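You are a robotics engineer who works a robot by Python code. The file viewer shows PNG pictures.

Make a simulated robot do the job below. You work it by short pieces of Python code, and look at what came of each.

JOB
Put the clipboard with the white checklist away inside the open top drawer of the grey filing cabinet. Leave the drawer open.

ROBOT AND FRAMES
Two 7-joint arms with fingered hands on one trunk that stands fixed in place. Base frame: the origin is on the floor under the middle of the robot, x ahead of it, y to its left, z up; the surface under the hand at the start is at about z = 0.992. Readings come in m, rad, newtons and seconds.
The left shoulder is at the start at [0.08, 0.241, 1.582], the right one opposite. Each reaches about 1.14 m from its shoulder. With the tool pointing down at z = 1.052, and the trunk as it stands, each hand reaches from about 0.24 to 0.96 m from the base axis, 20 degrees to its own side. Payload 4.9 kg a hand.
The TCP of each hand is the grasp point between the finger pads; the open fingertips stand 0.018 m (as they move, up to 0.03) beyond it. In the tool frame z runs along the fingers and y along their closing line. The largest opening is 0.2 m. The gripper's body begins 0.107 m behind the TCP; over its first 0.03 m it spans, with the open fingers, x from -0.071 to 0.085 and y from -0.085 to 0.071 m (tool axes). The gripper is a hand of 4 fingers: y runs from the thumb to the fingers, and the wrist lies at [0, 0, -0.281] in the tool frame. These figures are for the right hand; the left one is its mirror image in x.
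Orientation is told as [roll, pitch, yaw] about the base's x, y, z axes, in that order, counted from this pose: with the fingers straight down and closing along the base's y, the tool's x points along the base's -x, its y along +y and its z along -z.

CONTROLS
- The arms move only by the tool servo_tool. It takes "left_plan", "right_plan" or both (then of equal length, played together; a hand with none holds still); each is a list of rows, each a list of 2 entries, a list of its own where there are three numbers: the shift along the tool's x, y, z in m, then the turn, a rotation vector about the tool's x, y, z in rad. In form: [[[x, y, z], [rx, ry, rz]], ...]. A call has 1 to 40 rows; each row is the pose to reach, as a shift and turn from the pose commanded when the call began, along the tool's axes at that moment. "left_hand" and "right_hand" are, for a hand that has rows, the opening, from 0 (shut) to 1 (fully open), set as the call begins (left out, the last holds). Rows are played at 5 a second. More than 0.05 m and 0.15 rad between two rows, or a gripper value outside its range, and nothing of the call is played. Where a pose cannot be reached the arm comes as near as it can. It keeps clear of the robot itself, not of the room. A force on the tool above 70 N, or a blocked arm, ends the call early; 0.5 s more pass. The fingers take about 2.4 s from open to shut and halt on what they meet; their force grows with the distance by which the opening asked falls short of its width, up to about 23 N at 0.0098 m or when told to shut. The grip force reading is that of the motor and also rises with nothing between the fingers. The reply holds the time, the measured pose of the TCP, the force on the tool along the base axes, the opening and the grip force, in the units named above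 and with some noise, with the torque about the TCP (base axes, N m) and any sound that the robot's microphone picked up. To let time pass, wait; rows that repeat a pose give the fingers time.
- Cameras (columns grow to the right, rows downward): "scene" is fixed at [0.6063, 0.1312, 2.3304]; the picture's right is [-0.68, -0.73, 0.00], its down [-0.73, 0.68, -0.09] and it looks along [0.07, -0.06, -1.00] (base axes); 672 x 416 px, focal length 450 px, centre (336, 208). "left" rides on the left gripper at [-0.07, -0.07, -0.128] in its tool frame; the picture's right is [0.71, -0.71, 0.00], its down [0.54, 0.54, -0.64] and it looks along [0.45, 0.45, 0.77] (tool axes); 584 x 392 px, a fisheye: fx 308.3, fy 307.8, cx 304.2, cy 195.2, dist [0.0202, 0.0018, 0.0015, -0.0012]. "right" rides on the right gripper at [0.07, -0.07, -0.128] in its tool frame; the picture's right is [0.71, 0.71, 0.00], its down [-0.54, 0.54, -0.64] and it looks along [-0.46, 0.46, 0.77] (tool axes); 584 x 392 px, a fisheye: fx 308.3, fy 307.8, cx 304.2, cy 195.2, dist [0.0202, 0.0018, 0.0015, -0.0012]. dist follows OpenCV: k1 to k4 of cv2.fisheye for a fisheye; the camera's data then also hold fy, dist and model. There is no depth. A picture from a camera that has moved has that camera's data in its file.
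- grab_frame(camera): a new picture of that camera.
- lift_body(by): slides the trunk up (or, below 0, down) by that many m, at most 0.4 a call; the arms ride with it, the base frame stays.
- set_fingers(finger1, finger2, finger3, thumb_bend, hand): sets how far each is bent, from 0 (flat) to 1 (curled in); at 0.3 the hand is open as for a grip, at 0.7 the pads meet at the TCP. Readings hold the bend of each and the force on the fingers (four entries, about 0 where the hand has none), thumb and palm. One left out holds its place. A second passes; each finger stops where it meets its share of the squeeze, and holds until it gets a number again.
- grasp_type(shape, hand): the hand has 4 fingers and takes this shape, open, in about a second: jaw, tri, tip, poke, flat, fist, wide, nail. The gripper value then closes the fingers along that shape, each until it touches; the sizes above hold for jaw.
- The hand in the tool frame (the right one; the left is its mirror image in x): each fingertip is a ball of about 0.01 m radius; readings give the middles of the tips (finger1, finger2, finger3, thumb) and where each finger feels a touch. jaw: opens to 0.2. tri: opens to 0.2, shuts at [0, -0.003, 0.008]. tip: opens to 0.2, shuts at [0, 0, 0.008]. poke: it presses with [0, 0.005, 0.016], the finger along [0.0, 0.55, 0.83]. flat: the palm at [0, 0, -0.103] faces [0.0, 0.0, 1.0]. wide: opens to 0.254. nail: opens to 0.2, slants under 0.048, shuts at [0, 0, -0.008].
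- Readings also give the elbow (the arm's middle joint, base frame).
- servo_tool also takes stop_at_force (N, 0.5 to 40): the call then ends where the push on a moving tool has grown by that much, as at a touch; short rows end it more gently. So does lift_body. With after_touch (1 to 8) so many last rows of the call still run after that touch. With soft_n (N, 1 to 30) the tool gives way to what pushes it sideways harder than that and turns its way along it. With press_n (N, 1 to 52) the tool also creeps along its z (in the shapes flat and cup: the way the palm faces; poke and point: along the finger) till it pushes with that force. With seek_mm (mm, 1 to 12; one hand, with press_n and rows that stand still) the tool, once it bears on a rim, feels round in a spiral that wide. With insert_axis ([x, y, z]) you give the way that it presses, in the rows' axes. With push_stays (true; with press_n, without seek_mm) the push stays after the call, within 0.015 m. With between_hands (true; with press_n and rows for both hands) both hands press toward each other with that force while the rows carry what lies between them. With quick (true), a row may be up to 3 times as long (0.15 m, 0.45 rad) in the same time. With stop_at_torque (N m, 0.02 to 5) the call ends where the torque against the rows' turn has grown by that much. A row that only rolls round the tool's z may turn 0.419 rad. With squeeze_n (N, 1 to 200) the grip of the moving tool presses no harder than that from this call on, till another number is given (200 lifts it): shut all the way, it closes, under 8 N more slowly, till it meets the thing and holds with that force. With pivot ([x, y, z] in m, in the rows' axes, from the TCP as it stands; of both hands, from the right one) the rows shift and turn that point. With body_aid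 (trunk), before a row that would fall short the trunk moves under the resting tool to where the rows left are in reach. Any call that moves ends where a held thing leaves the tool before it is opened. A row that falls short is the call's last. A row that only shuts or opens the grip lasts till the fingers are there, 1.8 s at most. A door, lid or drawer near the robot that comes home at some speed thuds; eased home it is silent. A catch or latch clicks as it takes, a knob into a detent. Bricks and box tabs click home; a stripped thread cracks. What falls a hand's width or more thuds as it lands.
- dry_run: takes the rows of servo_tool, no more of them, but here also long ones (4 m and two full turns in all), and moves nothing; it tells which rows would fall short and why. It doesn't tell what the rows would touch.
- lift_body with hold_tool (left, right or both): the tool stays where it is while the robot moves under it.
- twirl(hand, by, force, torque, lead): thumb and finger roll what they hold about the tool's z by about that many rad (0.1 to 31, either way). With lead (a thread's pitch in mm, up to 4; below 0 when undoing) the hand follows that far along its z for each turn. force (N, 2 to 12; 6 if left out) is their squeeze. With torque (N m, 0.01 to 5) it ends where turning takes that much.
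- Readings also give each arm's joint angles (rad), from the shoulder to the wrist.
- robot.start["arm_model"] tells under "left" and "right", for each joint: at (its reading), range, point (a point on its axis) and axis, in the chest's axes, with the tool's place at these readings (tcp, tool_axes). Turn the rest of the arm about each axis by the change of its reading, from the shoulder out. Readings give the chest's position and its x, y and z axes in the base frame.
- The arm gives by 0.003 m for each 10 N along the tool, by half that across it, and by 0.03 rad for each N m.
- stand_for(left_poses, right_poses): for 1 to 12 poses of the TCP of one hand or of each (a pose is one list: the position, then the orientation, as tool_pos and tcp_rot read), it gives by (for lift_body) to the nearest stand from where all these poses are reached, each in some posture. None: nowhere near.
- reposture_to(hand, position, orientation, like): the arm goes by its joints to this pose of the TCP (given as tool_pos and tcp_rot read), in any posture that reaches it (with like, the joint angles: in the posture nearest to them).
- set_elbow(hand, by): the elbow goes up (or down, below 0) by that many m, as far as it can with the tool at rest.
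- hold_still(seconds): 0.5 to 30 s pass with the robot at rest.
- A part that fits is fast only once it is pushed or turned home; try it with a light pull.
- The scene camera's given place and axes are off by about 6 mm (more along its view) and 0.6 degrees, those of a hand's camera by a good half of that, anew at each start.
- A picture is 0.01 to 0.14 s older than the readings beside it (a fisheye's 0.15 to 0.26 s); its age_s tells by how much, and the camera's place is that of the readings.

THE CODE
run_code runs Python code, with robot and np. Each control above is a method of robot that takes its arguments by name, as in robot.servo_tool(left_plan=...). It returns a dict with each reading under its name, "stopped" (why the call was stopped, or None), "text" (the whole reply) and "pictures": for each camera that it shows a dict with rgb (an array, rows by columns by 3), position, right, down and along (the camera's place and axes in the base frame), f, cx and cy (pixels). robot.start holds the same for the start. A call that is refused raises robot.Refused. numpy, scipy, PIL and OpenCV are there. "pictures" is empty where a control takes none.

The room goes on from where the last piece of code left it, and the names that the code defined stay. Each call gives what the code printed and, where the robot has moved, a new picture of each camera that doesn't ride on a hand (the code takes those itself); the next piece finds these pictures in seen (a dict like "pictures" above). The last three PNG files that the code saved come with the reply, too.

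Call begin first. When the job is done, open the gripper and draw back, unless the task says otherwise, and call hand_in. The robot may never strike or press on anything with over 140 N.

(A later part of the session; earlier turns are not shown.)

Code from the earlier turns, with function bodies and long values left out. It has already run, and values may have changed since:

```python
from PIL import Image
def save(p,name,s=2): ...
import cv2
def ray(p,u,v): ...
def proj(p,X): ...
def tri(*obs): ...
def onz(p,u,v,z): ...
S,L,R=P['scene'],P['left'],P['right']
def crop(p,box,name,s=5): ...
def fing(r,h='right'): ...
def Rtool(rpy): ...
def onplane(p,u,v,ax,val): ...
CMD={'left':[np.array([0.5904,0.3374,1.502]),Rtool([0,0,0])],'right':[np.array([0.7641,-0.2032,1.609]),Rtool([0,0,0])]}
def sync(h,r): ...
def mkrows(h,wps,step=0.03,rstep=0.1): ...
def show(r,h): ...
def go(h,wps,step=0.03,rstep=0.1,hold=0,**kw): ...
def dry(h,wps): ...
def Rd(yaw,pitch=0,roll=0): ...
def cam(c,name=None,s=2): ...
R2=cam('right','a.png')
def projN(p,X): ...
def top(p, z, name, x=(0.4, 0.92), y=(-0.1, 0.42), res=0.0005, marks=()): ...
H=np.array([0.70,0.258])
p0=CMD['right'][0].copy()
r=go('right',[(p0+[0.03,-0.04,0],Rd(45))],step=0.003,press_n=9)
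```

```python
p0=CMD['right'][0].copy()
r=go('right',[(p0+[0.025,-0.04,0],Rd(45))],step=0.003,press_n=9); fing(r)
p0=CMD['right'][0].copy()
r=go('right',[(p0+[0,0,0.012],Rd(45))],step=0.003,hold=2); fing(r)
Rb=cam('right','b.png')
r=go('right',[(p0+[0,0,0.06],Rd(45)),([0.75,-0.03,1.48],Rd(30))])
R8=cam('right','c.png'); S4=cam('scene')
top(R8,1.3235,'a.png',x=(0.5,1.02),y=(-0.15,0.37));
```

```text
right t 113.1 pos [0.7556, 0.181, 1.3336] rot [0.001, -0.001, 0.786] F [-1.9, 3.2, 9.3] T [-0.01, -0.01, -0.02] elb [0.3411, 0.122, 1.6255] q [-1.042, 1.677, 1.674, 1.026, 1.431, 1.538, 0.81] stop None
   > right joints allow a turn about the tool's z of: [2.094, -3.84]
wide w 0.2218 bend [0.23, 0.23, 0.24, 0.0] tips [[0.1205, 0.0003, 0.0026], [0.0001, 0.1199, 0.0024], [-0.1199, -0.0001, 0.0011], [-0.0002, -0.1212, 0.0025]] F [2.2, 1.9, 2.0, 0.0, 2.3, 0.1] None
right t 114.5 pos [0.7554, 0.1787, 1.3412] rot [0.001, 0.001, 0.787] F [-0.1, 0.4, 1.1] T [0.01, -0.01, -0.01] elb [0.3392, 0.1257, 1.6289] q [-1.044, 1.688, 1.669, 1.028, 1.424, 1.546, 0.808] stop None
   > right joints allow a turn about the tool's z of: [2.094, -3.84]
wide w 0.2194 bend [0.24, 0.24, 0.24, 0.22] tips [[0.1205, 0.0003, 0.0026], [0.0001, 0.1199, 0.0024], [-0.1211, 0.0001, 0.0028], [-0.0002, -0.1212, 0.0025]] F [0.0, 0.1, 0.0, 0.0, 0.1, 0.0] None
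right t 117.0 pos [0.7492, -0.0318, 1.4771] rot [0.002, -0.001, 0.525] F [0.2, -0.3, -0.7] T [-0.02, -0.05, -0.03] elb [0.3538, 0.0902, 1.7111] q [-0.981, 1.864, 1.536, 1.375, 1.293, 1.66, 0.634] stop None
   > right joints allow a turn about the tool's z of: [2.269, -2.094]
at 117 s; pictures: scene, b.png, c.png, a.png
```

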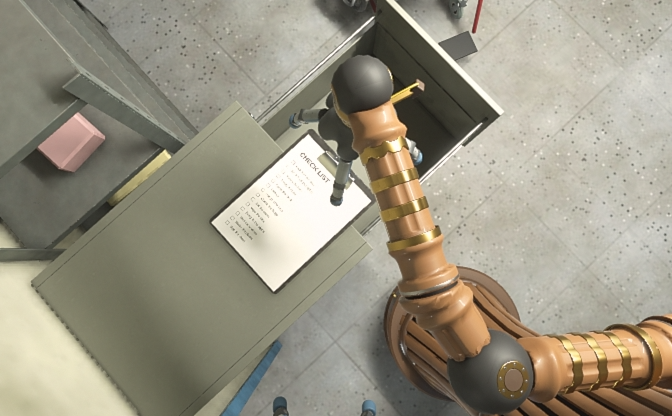

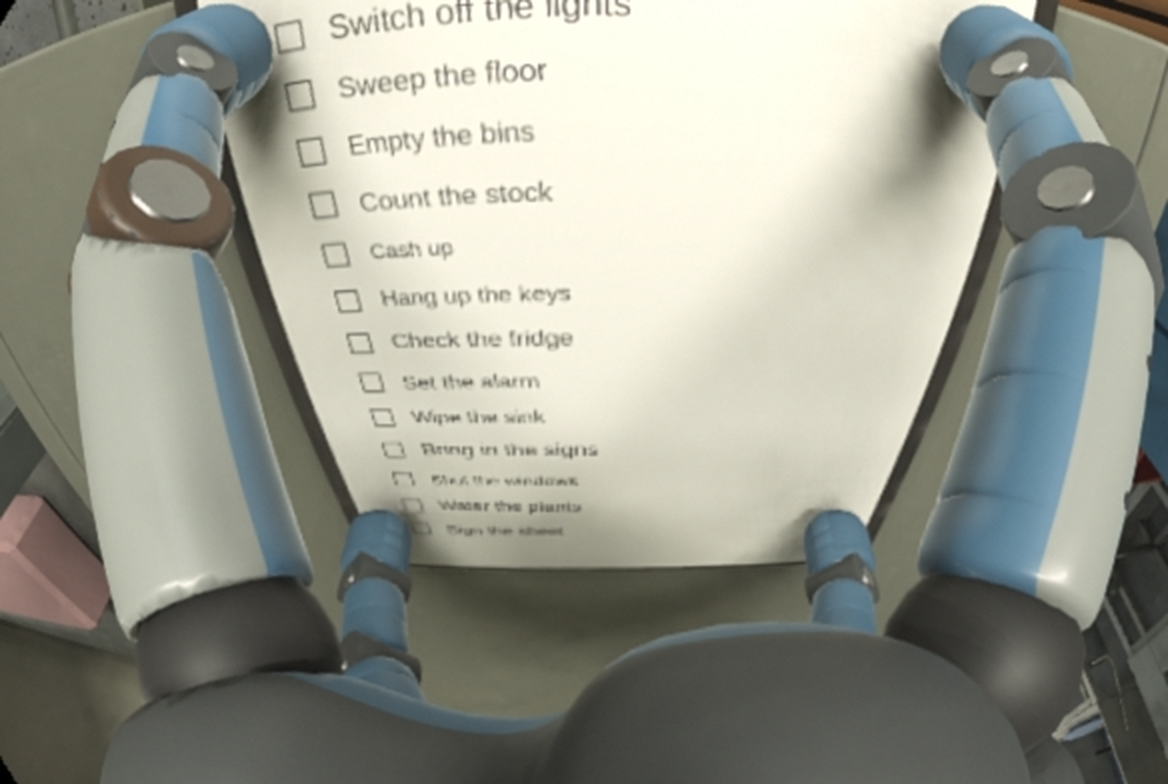

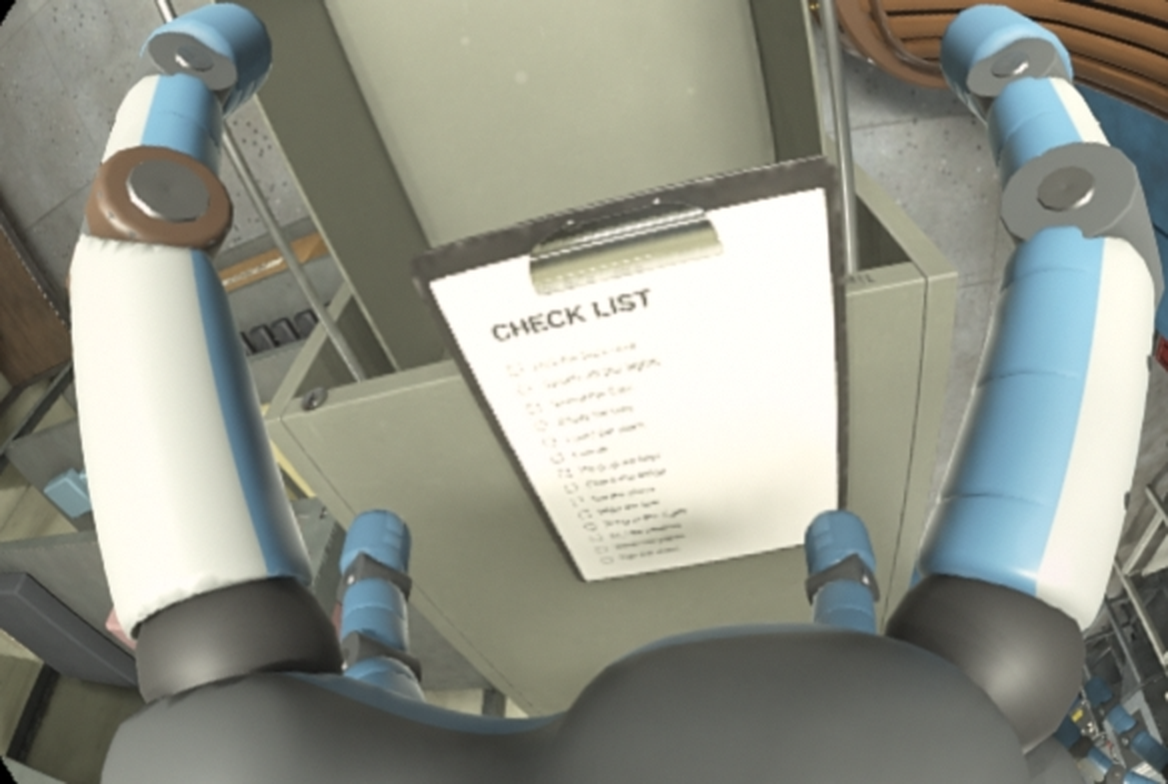

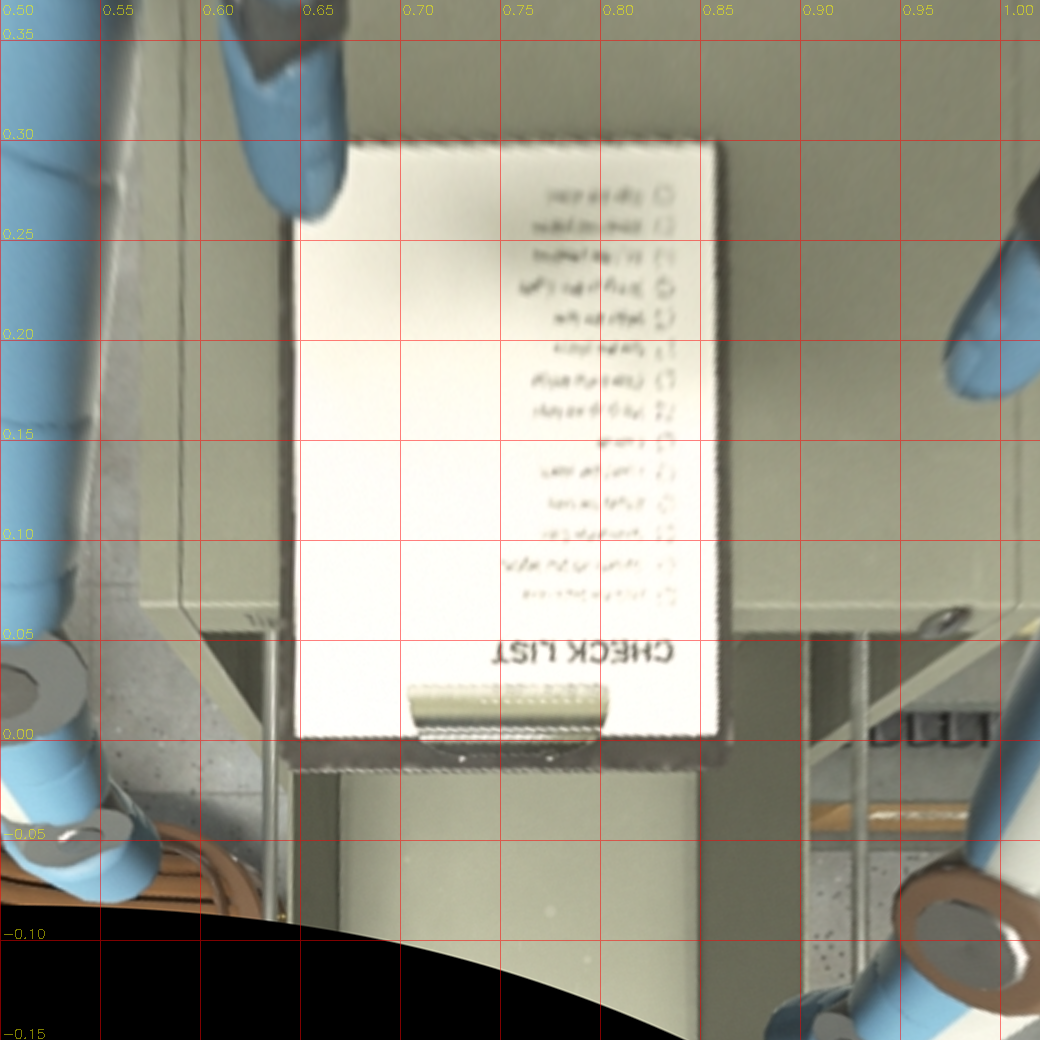

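```python
for z in (1.26,1.28,1.30): print(z,onz(S4,503,113,z),onz(S4,494,118,z),onz(R,252/2,188/2,z),onz(R,266/2,195/2,z))
r=go('right',[([0.753,-0.08,1.48],Rd(0))])
r=robot.grasp_type(shape='tip',hand='right'); r=robot.hold_still(seconds=1.5); fing(r)
for g,nm in ((0.3,'a.png'),(0.15,'b.png'),(0.02,'c.png')):
    r=go('right',[(CMD['right'][0],CMD['right'][1])],hold=4,right_hand=g); fing(r)
    p=cam('right',nm)
tp=np.array(r['right_tool_pos']); Rt=Rtool(r['right_tcp_rot'])
```

```text
1.26 [ 0.5747 -0.3949  1.26  ] [ 0.5807 -0.3701  1.26  ] [ 1.0319 -0.3823  1.26  ] [ 1.0288 -0.3673  1.26  ]
1.28 [ 0.5753 -0.3851  1.28  ] [ 0.5812 -0.3607  1.28  ] [ 1.0177 -0.3778  1.28  ] [ 1.0147 -0.3634  1.28  ]
1.3 [ 0.5759 -0.3753  1.3   ] [ 0.5817 -0.3513  1.3   ] [ 1.0035 -0.3733  1.3   ] [ 1.0007 -0.3595  1.3   ]
right t 118.6 pos [0.7536, -0.0831, 1.4758] rot [0.003, 0.007, 0.002] F [-0.5, 0.5, -0.4] T [0.0, -0.01, -0.01] elb [0.3733, 0.0747, 1.7045] q [-0.922, 1.843, 1.501, 1.405, 1.316, 1.688, 1.063] stop None
   > right joints allow a turn about the tool's z of: [1.92, -2.793]
tip w 0.2001 bend [0.0, 0.3, 0.0, 0.3] tips [[0.1463, 0.0002, -0.0136], [-0.0002, 0.1103, 0.0073], [-0.1466, 0.0, -0.0134], [0.0006, -0.1087, 0.0084]] F [0.0, 0.0, 0.0, 0.0, 0.0, 0.0] None
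right t 124.8 pos [0.7536, -0.0826, 1.4759] rot [0.001, 0.007, 0.003] F [0.4, -0.1, 0.2] T [0.03, -0.02, 0.0] elb [0.3738, 0.0752, 1.7039] q [-0.922, 1.843, 1.501, 1.403, 1.314, 1.688, 1.061] stop None
   > right joints allow a turn about the tool's z of: [1.92, -2.793]
tip w 0.0598 bend [0.0, 0.58, 0.0, 0.58] tips [[0.1461, 0.0003, -0.0143], [0.0001, 0.039, 0.0082], [-0.1442, 0.0005, -0.0122], [0.0, -0.0398, 0.0084]] F [0.1, 0.0, 0.0, 0.0, 0.0, 0.0] None
right t 127.3 pos [0.7536, -0.0826, 1.4759] rot [0.001, 0.007, 0.003] F [0.0, -0.3, 0.4] T [-0.01, 0.01, -0.03] elb [0.3738, 0.0752, 1.7039] q [-0.922, 1.843, 1.501, 1.403, 1.314, 1.688, 1.061] stop None
   > right joints allow a turn about the tool's z of: [1.92, -2.793]
tip w 0.0304 bend [0.0, 0.64, 0.0, 0.64] tips [[0.1456, -0.0002, -0.0126], [0.001, 0.0252, 0.0082], [-0.1447, -0.0007, -0.0105], [0.0, -0.025, 0.0077]] F [0.0, 0.0, 0.0, 0.0, 0.0, 0.0] None
right t 129.6 pos [0.7536, -0.0826, 1.4759] rot [0.001, 0.007, 0.003] F [0.0, -0.4, 0.2] T [0.01, -0.01, -0.03] elb [0.3738, 0.0752, 1.7039] q [-0.922, 1.843, 1.501, 1.403, 1.314, 1.688, 1.061] stop None
   > right joints allow a turn about the tool's z of: [1.92, -2.793]
tip w 0.0035 bend [0.0, 0.7, 0.0, 0.69] tips [[0.1451, -0.0006, -0.0125], [-0.0003, 0.0118, 0.0078], [-0.1408, -0.0005, -0.0097], [-0.0002, -0.0128, 0.0087]] F [0.0, 0.0, 0.0, 0.1, 0.0, 0.0] None
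at 130 s; pictures: scene, a.png, b.png, c.png
```

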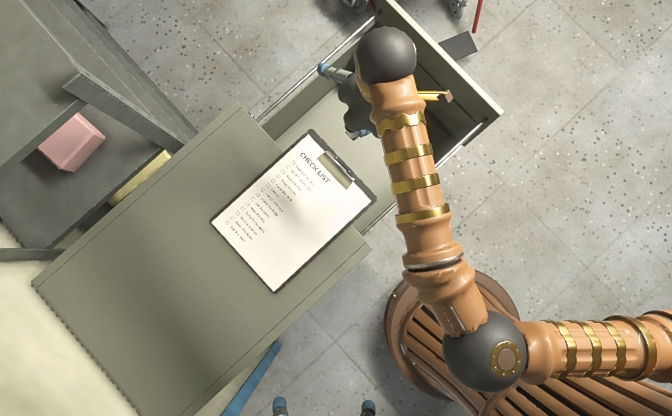

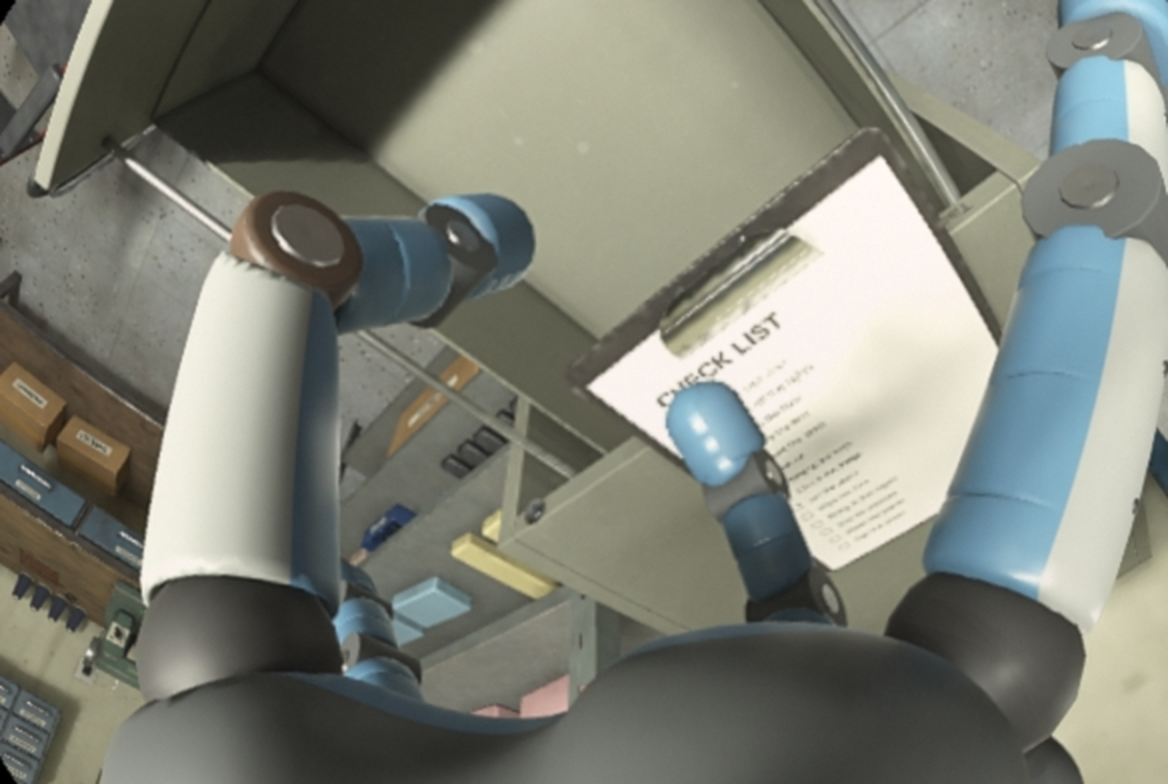

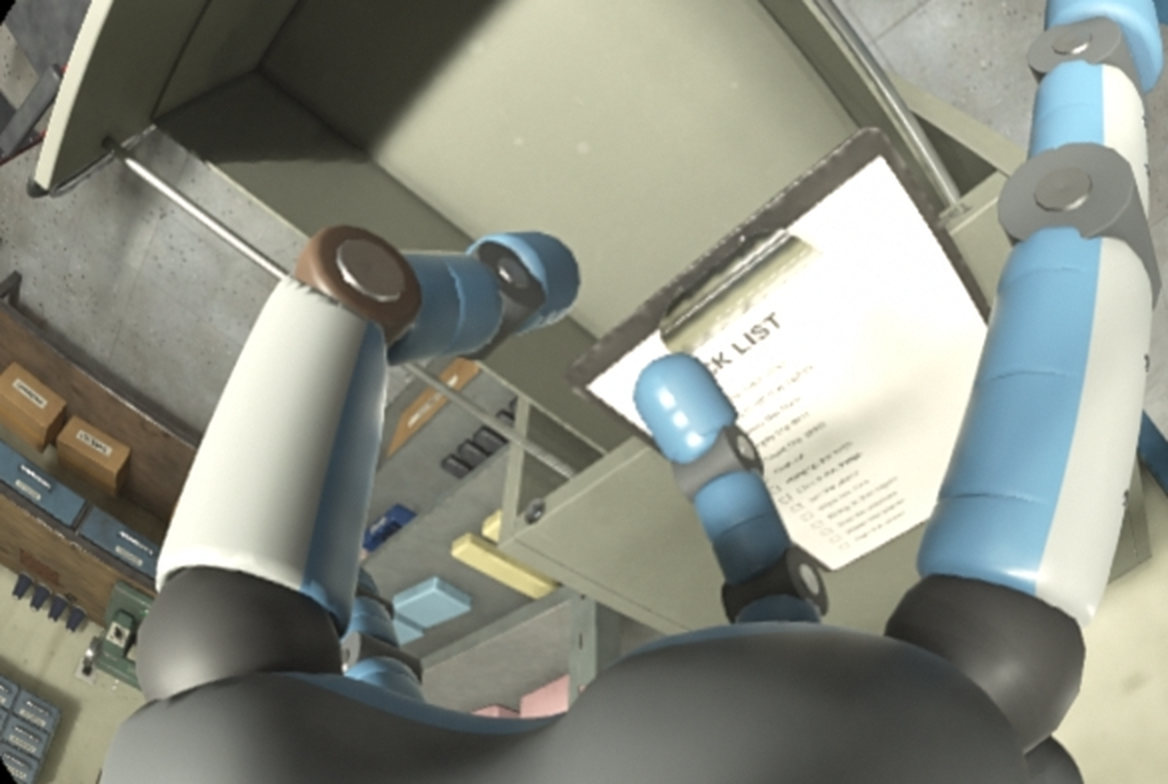

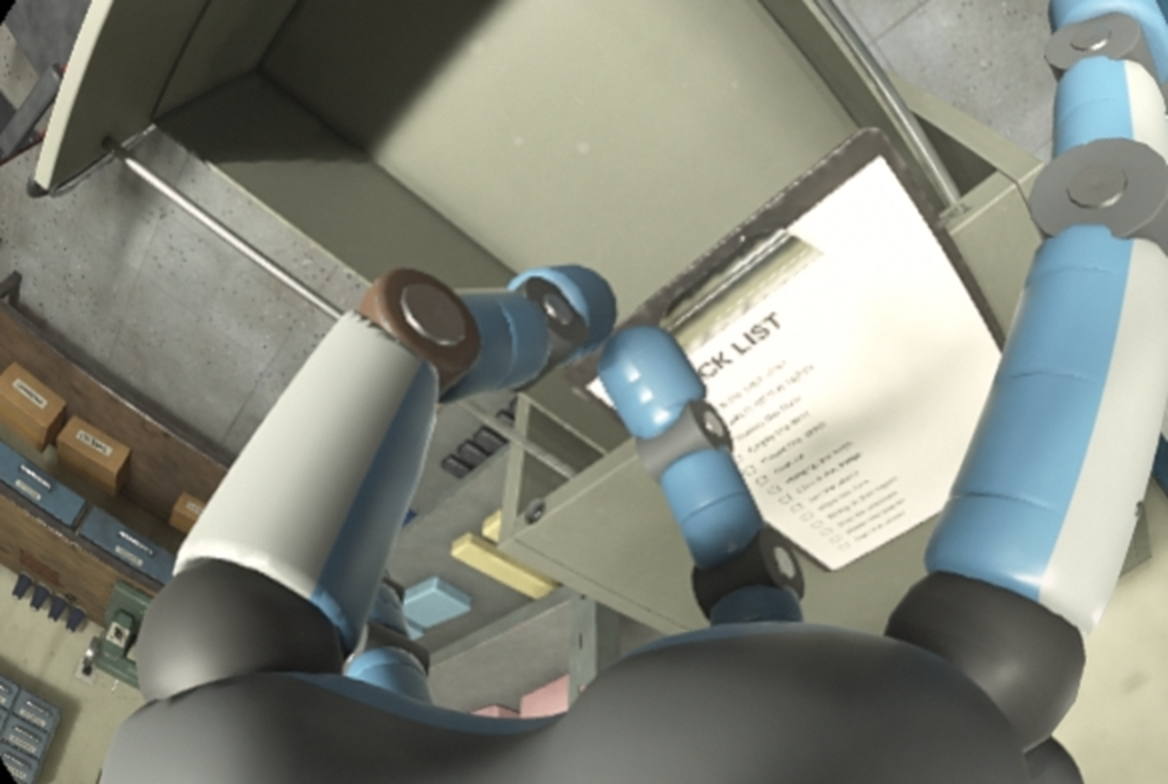

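```python
for nm,pts in [('thumb .3',[(307,236),(457,236)]),('thumb .15',[(372,270),(506,273)]),('thumb .02',[(434,313),(554,309)]),('f2 .3',[(832,600),(772,478)]),('f2 .15',[(811,580),(743,450)]),('f2 .02',[(784,560),(712,425)])]:
    print(nm,[onplane(p,u,v,0,0.012) for u,v in pts])
print('front corner',tri((p,30/2,185/2),(R,252/2,190/2)), 'rail end',tri((p,110/2,145/2),(R,305/2,160/2)),'wall top',tri((p,157/2,122/2),(R,327/2,141/2)),'floor',tri((p,260/2,70/2),(R,390/2,98/2)))
def Rb_(beta): return Rd(0,0,90-beta)
dry('right',[([0.753,-0.09,1.40],Rb_(25)),([0.753,-0.06,1.32],Rb_(25)),([0.753,0.035,1.32],Rb_(25))])
dry('right',[([0.753,-0.09,1.40],Rb_(25)),([0.753,0.035,1.32],Rb_(25)),([0.77,-0.06,1.55],Rb_(60)),([0.79,-0.16,1.50],Rb_(60)),([0.79,-0.12,1.22],Rb_(60)),([0.79,-0.16,1.01],Rb_(65))])
```

```text
thumb .3 [array([ 0.012 , -0.0764, -0.049 ]), array([ 0.012 , -0.0542, -0.0191])]
thumb .15 [array([ 0.012 , -0.0648, -0.046 ]), array([ 0.012 , -0.0413, -0.0186])]
thumb .02 [array([ 0.012 , -0.0522, -0.0454]), array([ 0.012 , -0.028 , -0.0178])]
f2 .3 [array([ 0.012 ,  0.0746, -0.0472]), array([ 0.012 ,  0.0544, -0.0143])]
f2 .15 [array([ 0.012 ,  0.0637, -0.045 ]), array([ 0.012 ,  0.0406, -0.0125])]
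f2 .02 [array([ 0.012 ,  0.0502, -0.0446]), array([ 0.012 ,  0.0266, -0.0129])]
front corner (array([ 1.0028, -0.3704,  1.3057]), [0.0017, 0.0017]) rail end (array([ 0.9945, -0.3576,  1.2311]), [0.0019, 0.0019]) wall top (array([ 1.0055, -0.3616,  1.1561]), [0.002, 0.002]) floor (array([ 0.9922, -0.3528,  0.9901]), [0.0016, 0.0016])
every row is in reach
right fingertips at the last pose, as now bent (base frame): [[0.608, 0.021, 1.322], [0.753, 0.045, 1.322], [0.894, 0.025, 1.319], [0.753, 0.035, 1.302]]
every row is in reach
right fingertips at the last pose, as now bent (base frame): [[0.644, -0.168, 1.018], [0.789, -0.149, 1.003], [0.93, -0.166, 1.013], [0.789, -0.17, 0.993]]
at 130 s; pictures: scene
```

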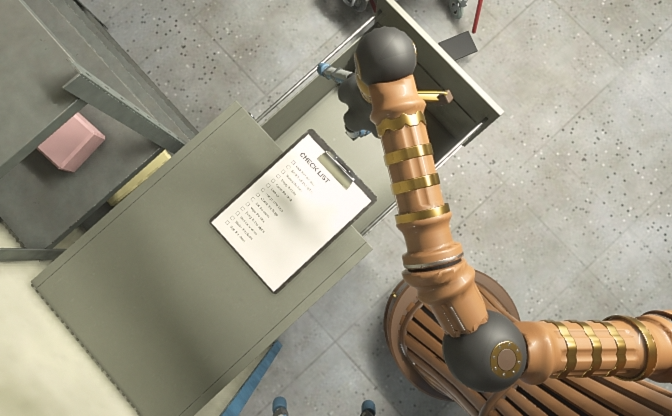

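```python
r=go('right',[([0.753,-0.08,1.42],Rb_(22)),([0.753,-0.055,1.326],Rb_(22))],right_hand=0.35,step=0.02,rstep=0.08,hold=3); fing(r)
R9=cam('right','a.png')
```

```text
right t 134.4 pos [0.7545, -0.057, 1.3214] rot [1.186, 0.007, 0.0] F [0.0, 0.6, -0.8] T [-0.01, 0.03, -0.01] elb [0.4936, -0.0824, 1.6503] q [-0.436, 1.791, 2.224, 1.475, 1.939, 1.943, 0.618] stop None
   > right joints allow a turn about the tool's z of: [2.443, -3.665]
tip w 0.0683 bend [0.0, 0.56, 0.0, 0.56] tips [[0.1462, 0.0002, -0.0129], [0.0, 0.0457, 0.0089], [-0.1426, 0.0007, -0.0099], [0.0001, -0.0451, 0.0082]] F [0.1, 0.0, 0.1, 0.0, 0.0, 0.0] None
at 134 s; pictures: scene, a.png
```

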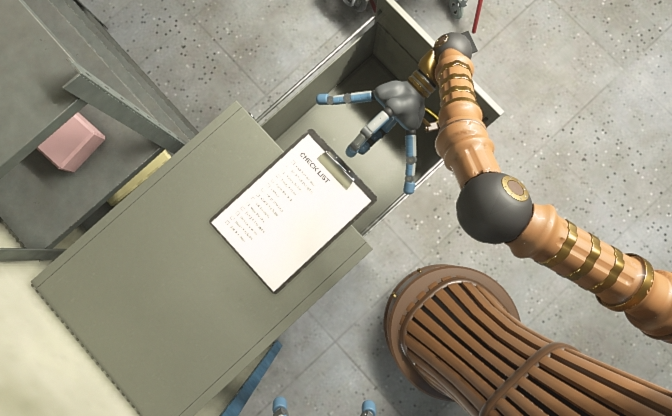

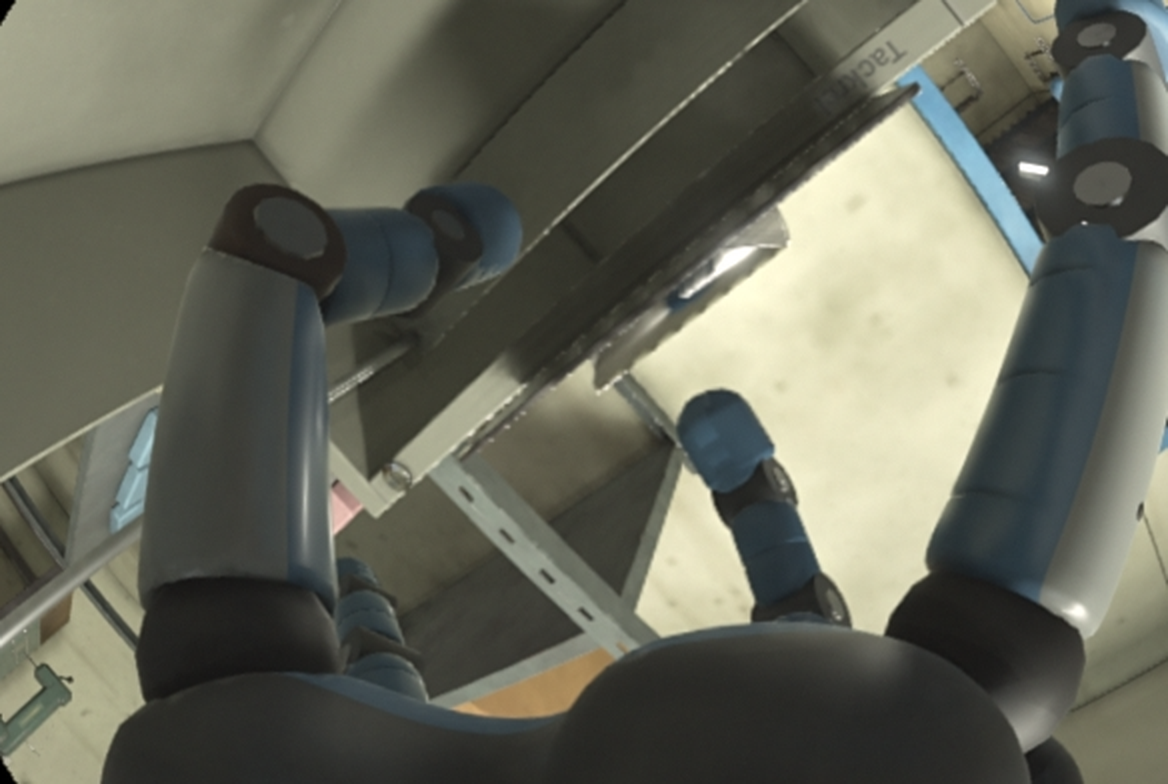

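```python
def onax(p,u,v,ax,val):
    o,d=ray(p,u/2,v/2); return o+d*(val-o[ax])/d[ax]
print('lever',onax(R9,788,243,0,0.705),onax(R9,598,389,0,0.802),'lever base',onax(R9,777,205,0,0.705))
print('corner',onax(R9,919,88,1,-0.016),onax(R9,470,455,1,-0.016))
def view(p,target,name,f=520,W=1000,Hh=800):
    a=np.array(target)-p['position']; a/=np.linalg.norm(a); rr=np.cross(a,[0,0,1]); rr/=np.linalg.norm(rr); dd=np.cross(a,rr)
    U,V=np.meshgrid(np.arange(W)-W/2,np.arange(Hh)-Hh/2)
    X=p['position']+a+U[...,None]/f*rr+V[...,None]/f*dd
    u,v=projN(p,X); im=cv2.remap(p['rgb'],u.astype('f4'),v.astype('f4'),cv2.INTER_CUBIC)
    im=(255*(im/255.)**0.75).astype('u1'); Image.fromarray(im).save(name)
r=robot.hold_still(seconds=0.6); sync('right',r); show(r,'right')
r=go('right',[([0.753,0.0,1.3265],Rb_(22))],step=0.006,stop_at_force=3); fing(r)
r=go('right',[([0.753,0.026,1.3265],Rb_(22))],step=0.004,stop_at_force=3); fing(r)
R10=cam('right','a.png'); view(R10,[0.753,0.03,1.32],'b.png')
S5=cam('scene'); crop(S5,(260,60,460,240),'c.png',5)
```

```text
lever [0.705  0.0057 1.3357] [0.802  0.0185 1.3365] lever base [0.705  0.0791 1.3293]
corner [ 0.6427 -0.016   1.3207] [ 0.8464 -0.016   1.3209]
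right t 135.0 pos [0.7546, -0.0569, 1.3215] rot [1.186, 0.007, 0.0] F [0.7, -0.4, -0.7] T [-0.01, -0.01, -0.01] elb [0.4936, -0.0824, 1.6503] q [-0.436, 1.791, 2.224, 1.475, 1.939, 1.943, 0.618] stop None
right t 137.8 pos [0.7504, -0.0009, 1.3284] rot [1.185, -0.004, 0.002] F [-0.3, -0.1, 0.1] T [0.04, 0.02, 0.02] elb [0.4785, -0.053, 1.6663] q [-0.522, 1.826, 2.25, 1.515, 1.972, 1.88, 0.634] stop None
   > right joints allow a turn about the tool's z of: [2.269, -3.665]
tip w 0.0683 bend [0.0, 0.56, 0.0, 0.56] tips [[0.1462, 0.0002, -0.0129], [0.0, 0.0457, 0.0089], [-0.1426, 0.0007, -0.0099], [0.0001, -0.0451, 0.0082]] F [0.0, 0.0, 0.0, 0.1, 0.0, 0.0] None
right t 139.6 pos [0.7511, 0.0264, 1.3272] rot [1.185, -0.004, 0.002] F [0.4, 0.0, -0.1] T [-0.02, -0.01, 0.03] elb [0.4713, -0.0334, 1.671] q [-0.555, 1.833, 2.264, 1.517, 1.99, 1.848, 0.651] stop None
   > right joints allow a turn about the tool's z of: [2.269, -3.665]
tip w 0.0683 bend [0.0, 0.56, 0.0, 0.56] tips [[0.1462, 0.0002, -0.0129], [0.0, 0.0457, 0.0089], [-0.1426, 0.0007, -0.0099], [0.0001, -0.0451, 0.0082]] F [0.1, 0.1, 0.0, 0.0, 0.0, 0.0] None
at 140 s; pictures: scene, a.png, b.png, c.png
```

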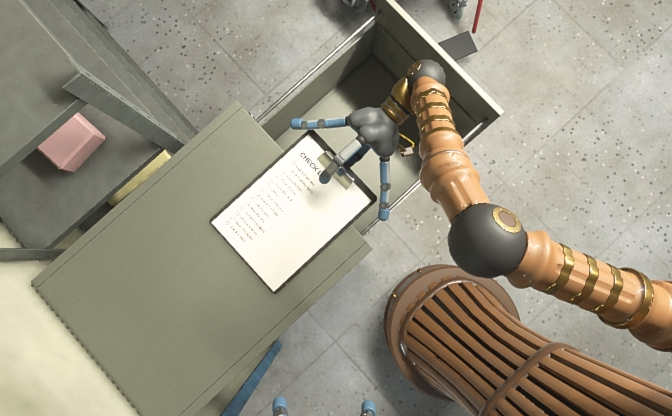

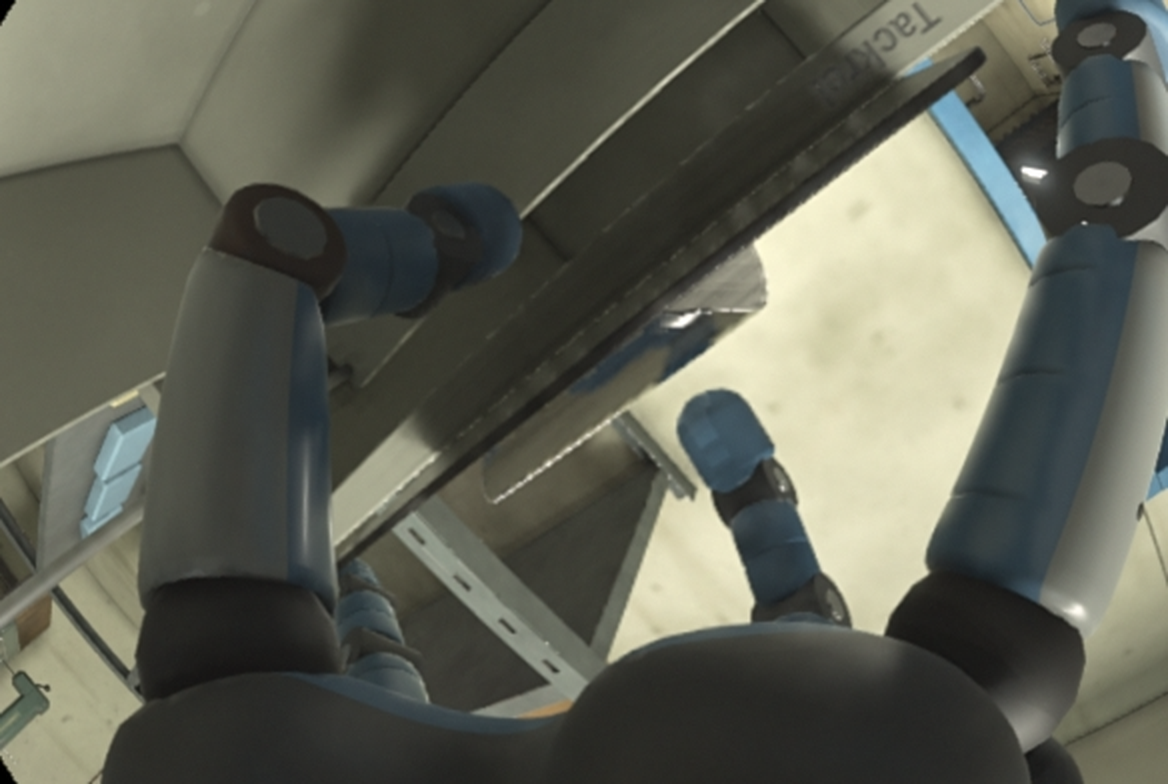

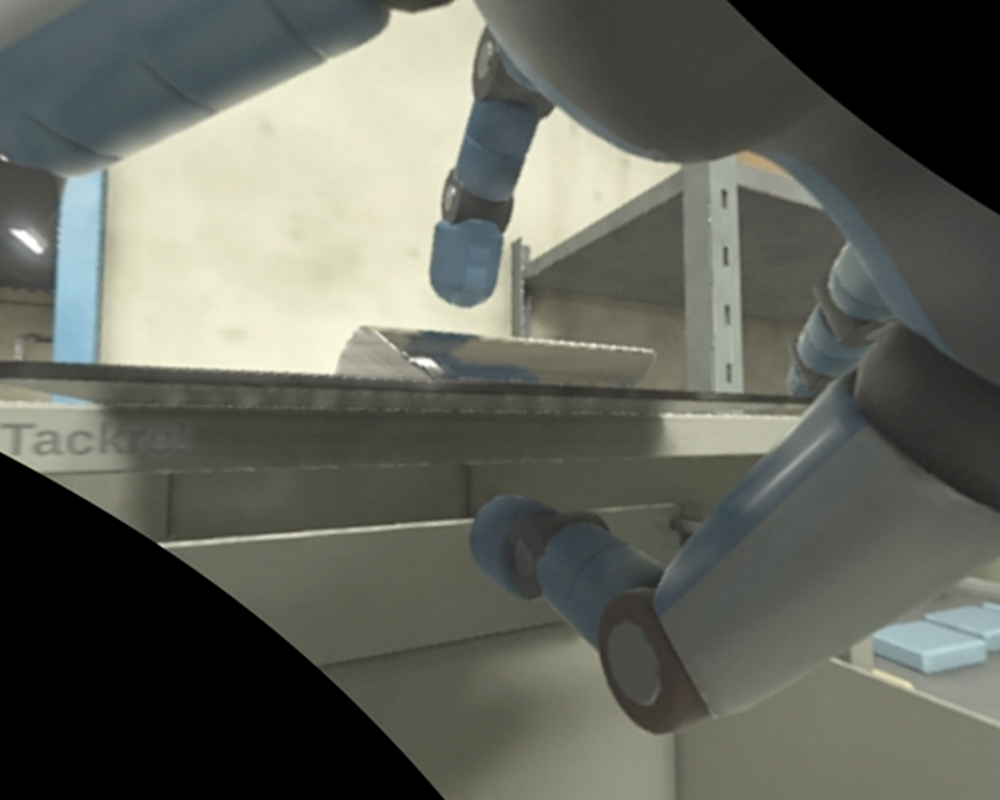

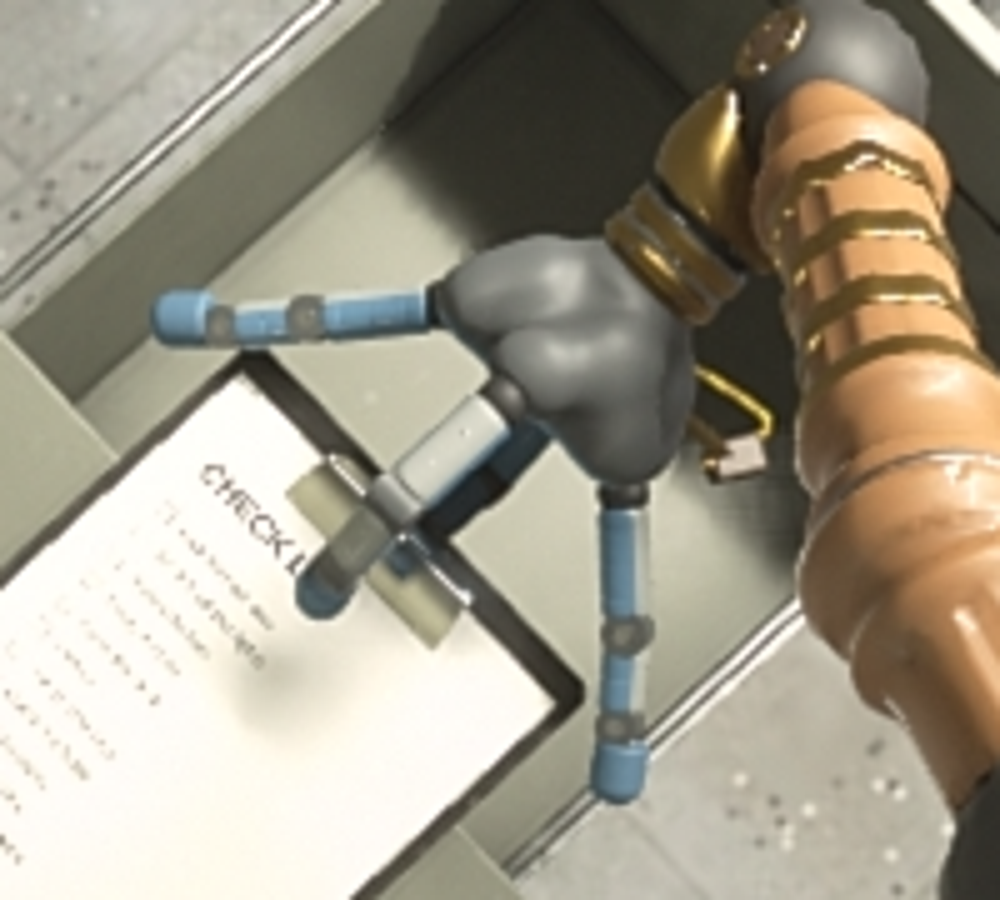

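```python
r=go('right',[([0.754,0.031,1.3245],Rb_(22))],step=0.004,right_hand=0.12,hold=4); fing(r); print(r.get('right_touch'))
r=go('right',[(CMD['right'][0],CMD['right'][1])],right_hand=0.0,hold=6,squeeze_n=20); fing(r); print(r.get('right_touch'),r['right_grip_force'])
R11=cam('right','a.png'); view(R11,[0.753,0.03,1.32],'b.png')
S5=cam('scene'); crop(S5,(200,60,460,300),'c.png',4)
```

```text
right t 141.3 pos [0.7519, 0.0304, 1.3262] rot [1.185, -0.004, 0.002] F [0.5, 0.3, -0.3] T [-0.04, 0.03, -0.01] elb [0.469, -0.0363, 1.6736] q [-0.557, 1.831, 2.267, 1.511, 1.993, 1.841, 0.654] stop None
   > right joints allow a turn about the tool's z of: [2.269, -3.665]
tip w 0.0243 bend [0.11, 0.72, 0.11, 0.66] tips [[0.1373, -0.0001, -0.0062], [0.0001, 0.01, 0.0017], [-0.137, 0.0, -0.0059], [-0.0001, -0.014, 0.0048]] F [0.1, 0.3, 0.0, 0.1, 0.6, 0.0] None
[None, None, None, [-0.0003, -0.0061, -0.0005]]
right t 144.0 pos [0.7527, 0.0306, 1.3282] rot [1.19, -0.007, 0.003] F [-0.4, 2.4, 4.8] T [0.05, 0.01, -0.01] elb [0.4717, -0.0363, 1.6734] q [-0.555, 1.831, 2.269, 1.51, 1.995, 1.845, 0.654] stop None
   > right joints allow a turn about the tool's z of: [2.269, -3.665]
tip w 0.0109 bend [0.22, 0.72, 0.22, 0.66] tips [[0.1223, 0.0009, 0.0031], [0.0, 0.0061, 0.0059], [-0.122, 0.0016, 0.0031], [0.001, -0.0133, 0.0054]] F [3.2, 14.7, 3.4, 0.0, 12.0, 0.1] None
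[[0.113, -0.0042, -0.004], [0.0003, 0.0003, 0.0078], [-0.1154, -0.0041, 0.0017], [0.0006, -0.0076, 0.0013]] 19.6
at 144 s; pictures: scene, a.png, b.png, c.png
```

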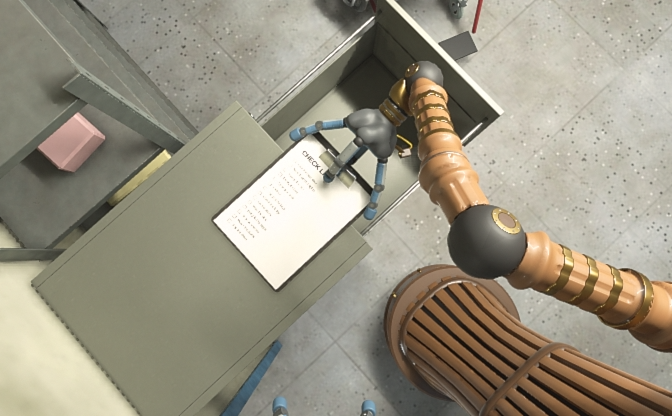

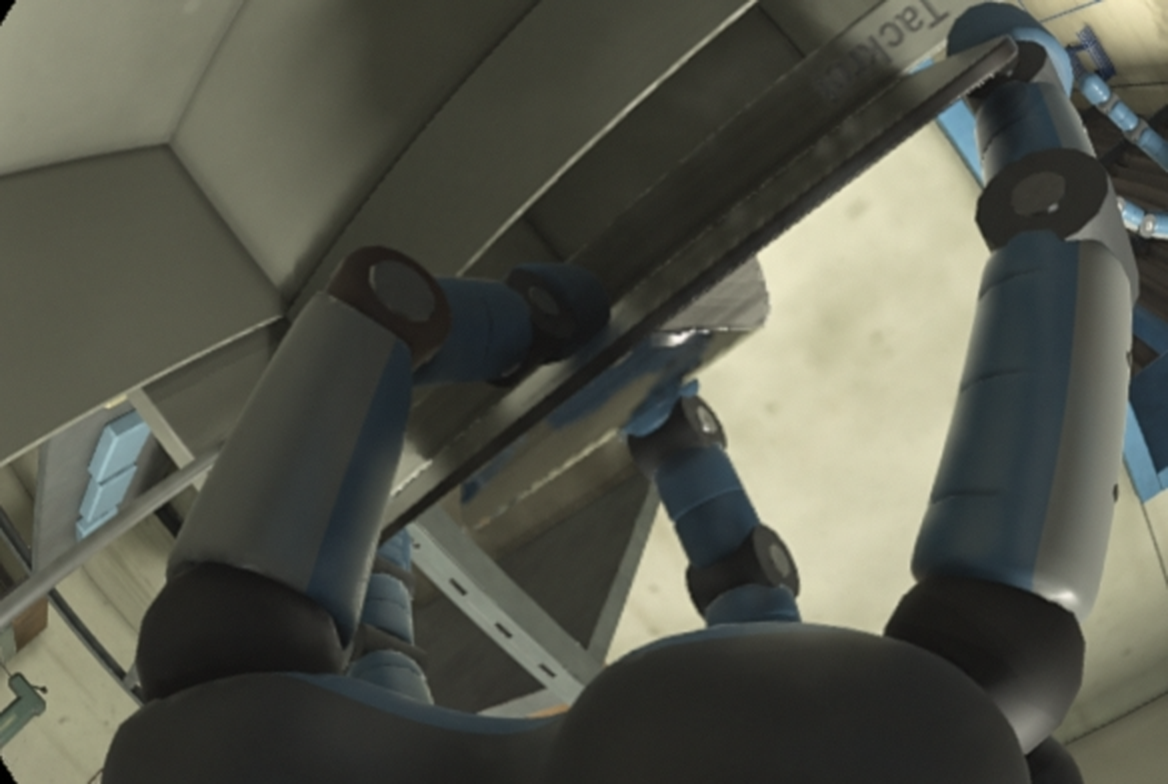

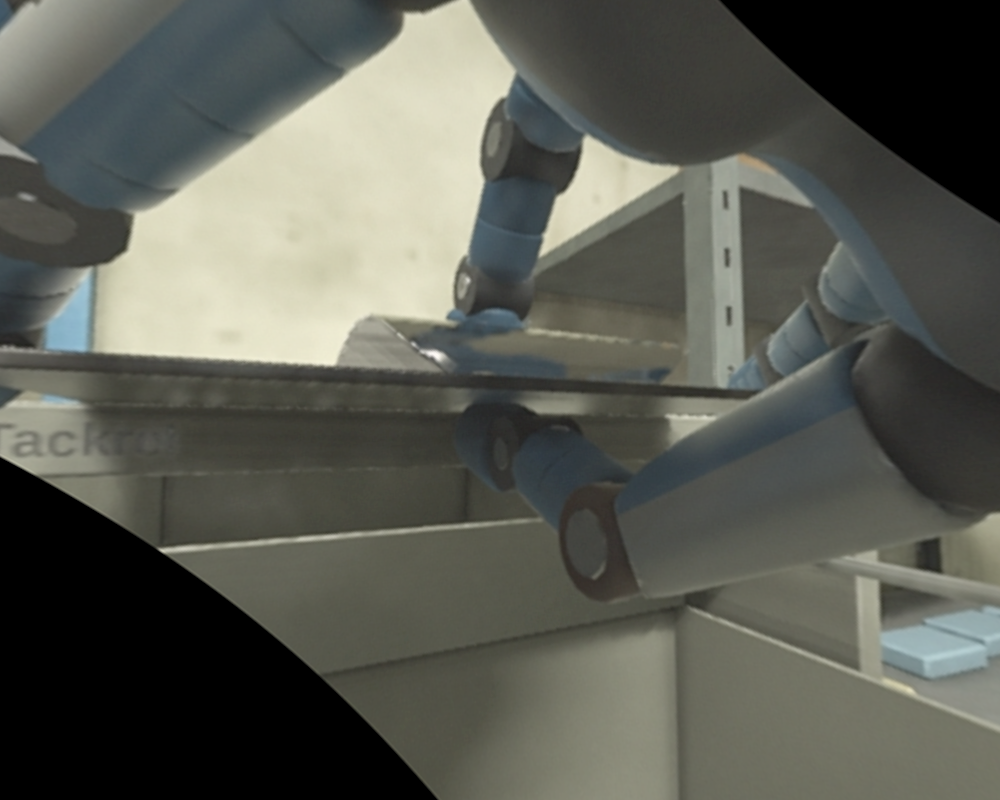

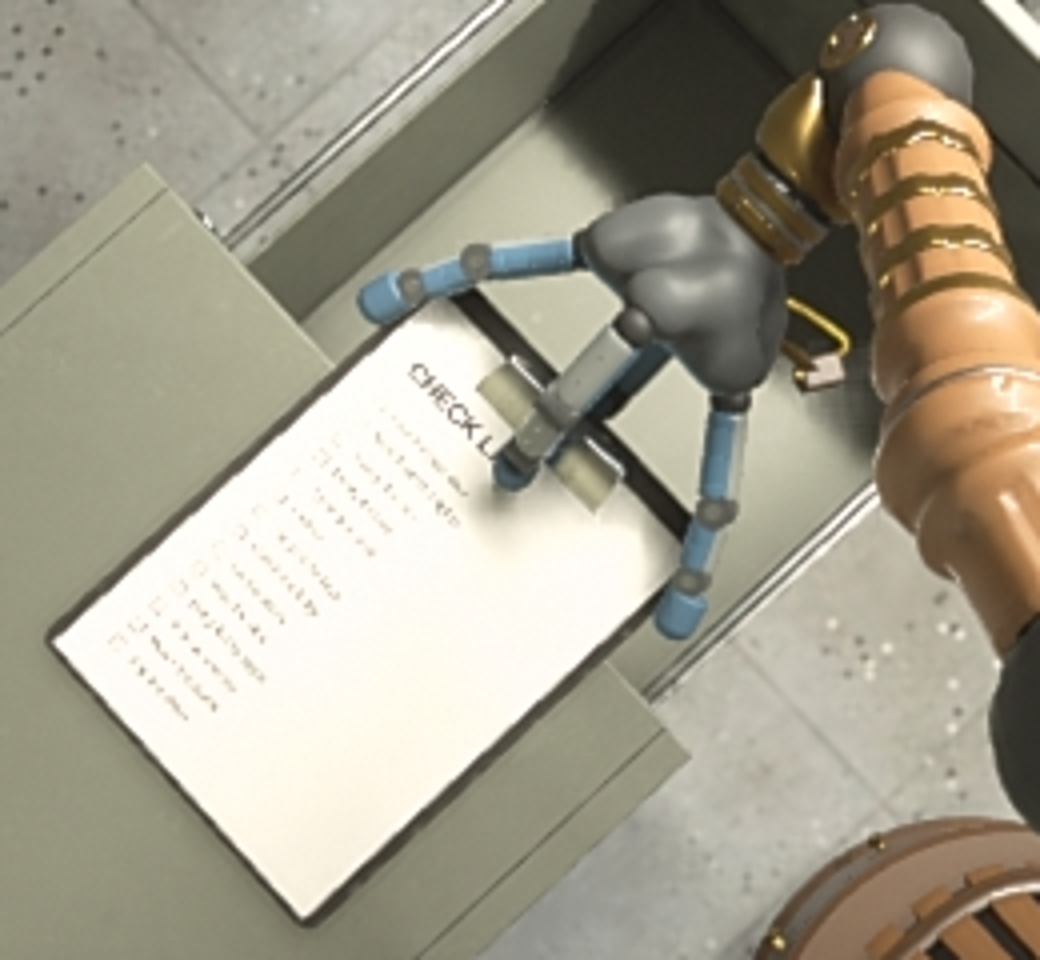

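```python
r=go('right',[([0.754,0.031,1.365],Rb_(22))],step=0.005,hold=4); fing(r); print(r.get('right_touch'),r['right_grip_force'])
R12=cam('right','a.png'); view(R12,[0.753,0.03,1.36],'b.png')
S5=cam('scene'); crop(S5,(200,60,460,300),'c.png',4)
```

```text
right t 146.7 pos [0.754, 0.0298, 1.3646] rot [1.185, -0.004, 0.002] F [0.3, -0.2, -2.5] T [0.04, -0.09, 0.01] elb [0.4586, -0.0341, 1.6969] q [-0.569, 1.892, 2.243, 1.536, 1.963, 1.855, 0.686] stop None
   > right joints allow a turn about the tool's z of: [2.269, -3.665]
tip w 0.0109 bend [0.26, 0.73, 0.26, 0.66] tips [[0.1153, 0.0007, 0.006], [-0.0006, 0.0023, 0.003], [-0.1157, 0.0027, 0.006], [0.0, -0.0161, 0.0052]] F [0.8, 13.7, 1.3, 0.0, 17.4, 0.0] None
[[0.1048, -0.0076, -0.018], [0.0005, -0.0049, 0.0048], [-0.1167, -0.0068, 0.0082], [-0.0002, -0.0095, 0.0038]] 19.6
at 147 s; pictures: scene, a.png, b.png, c.png
```

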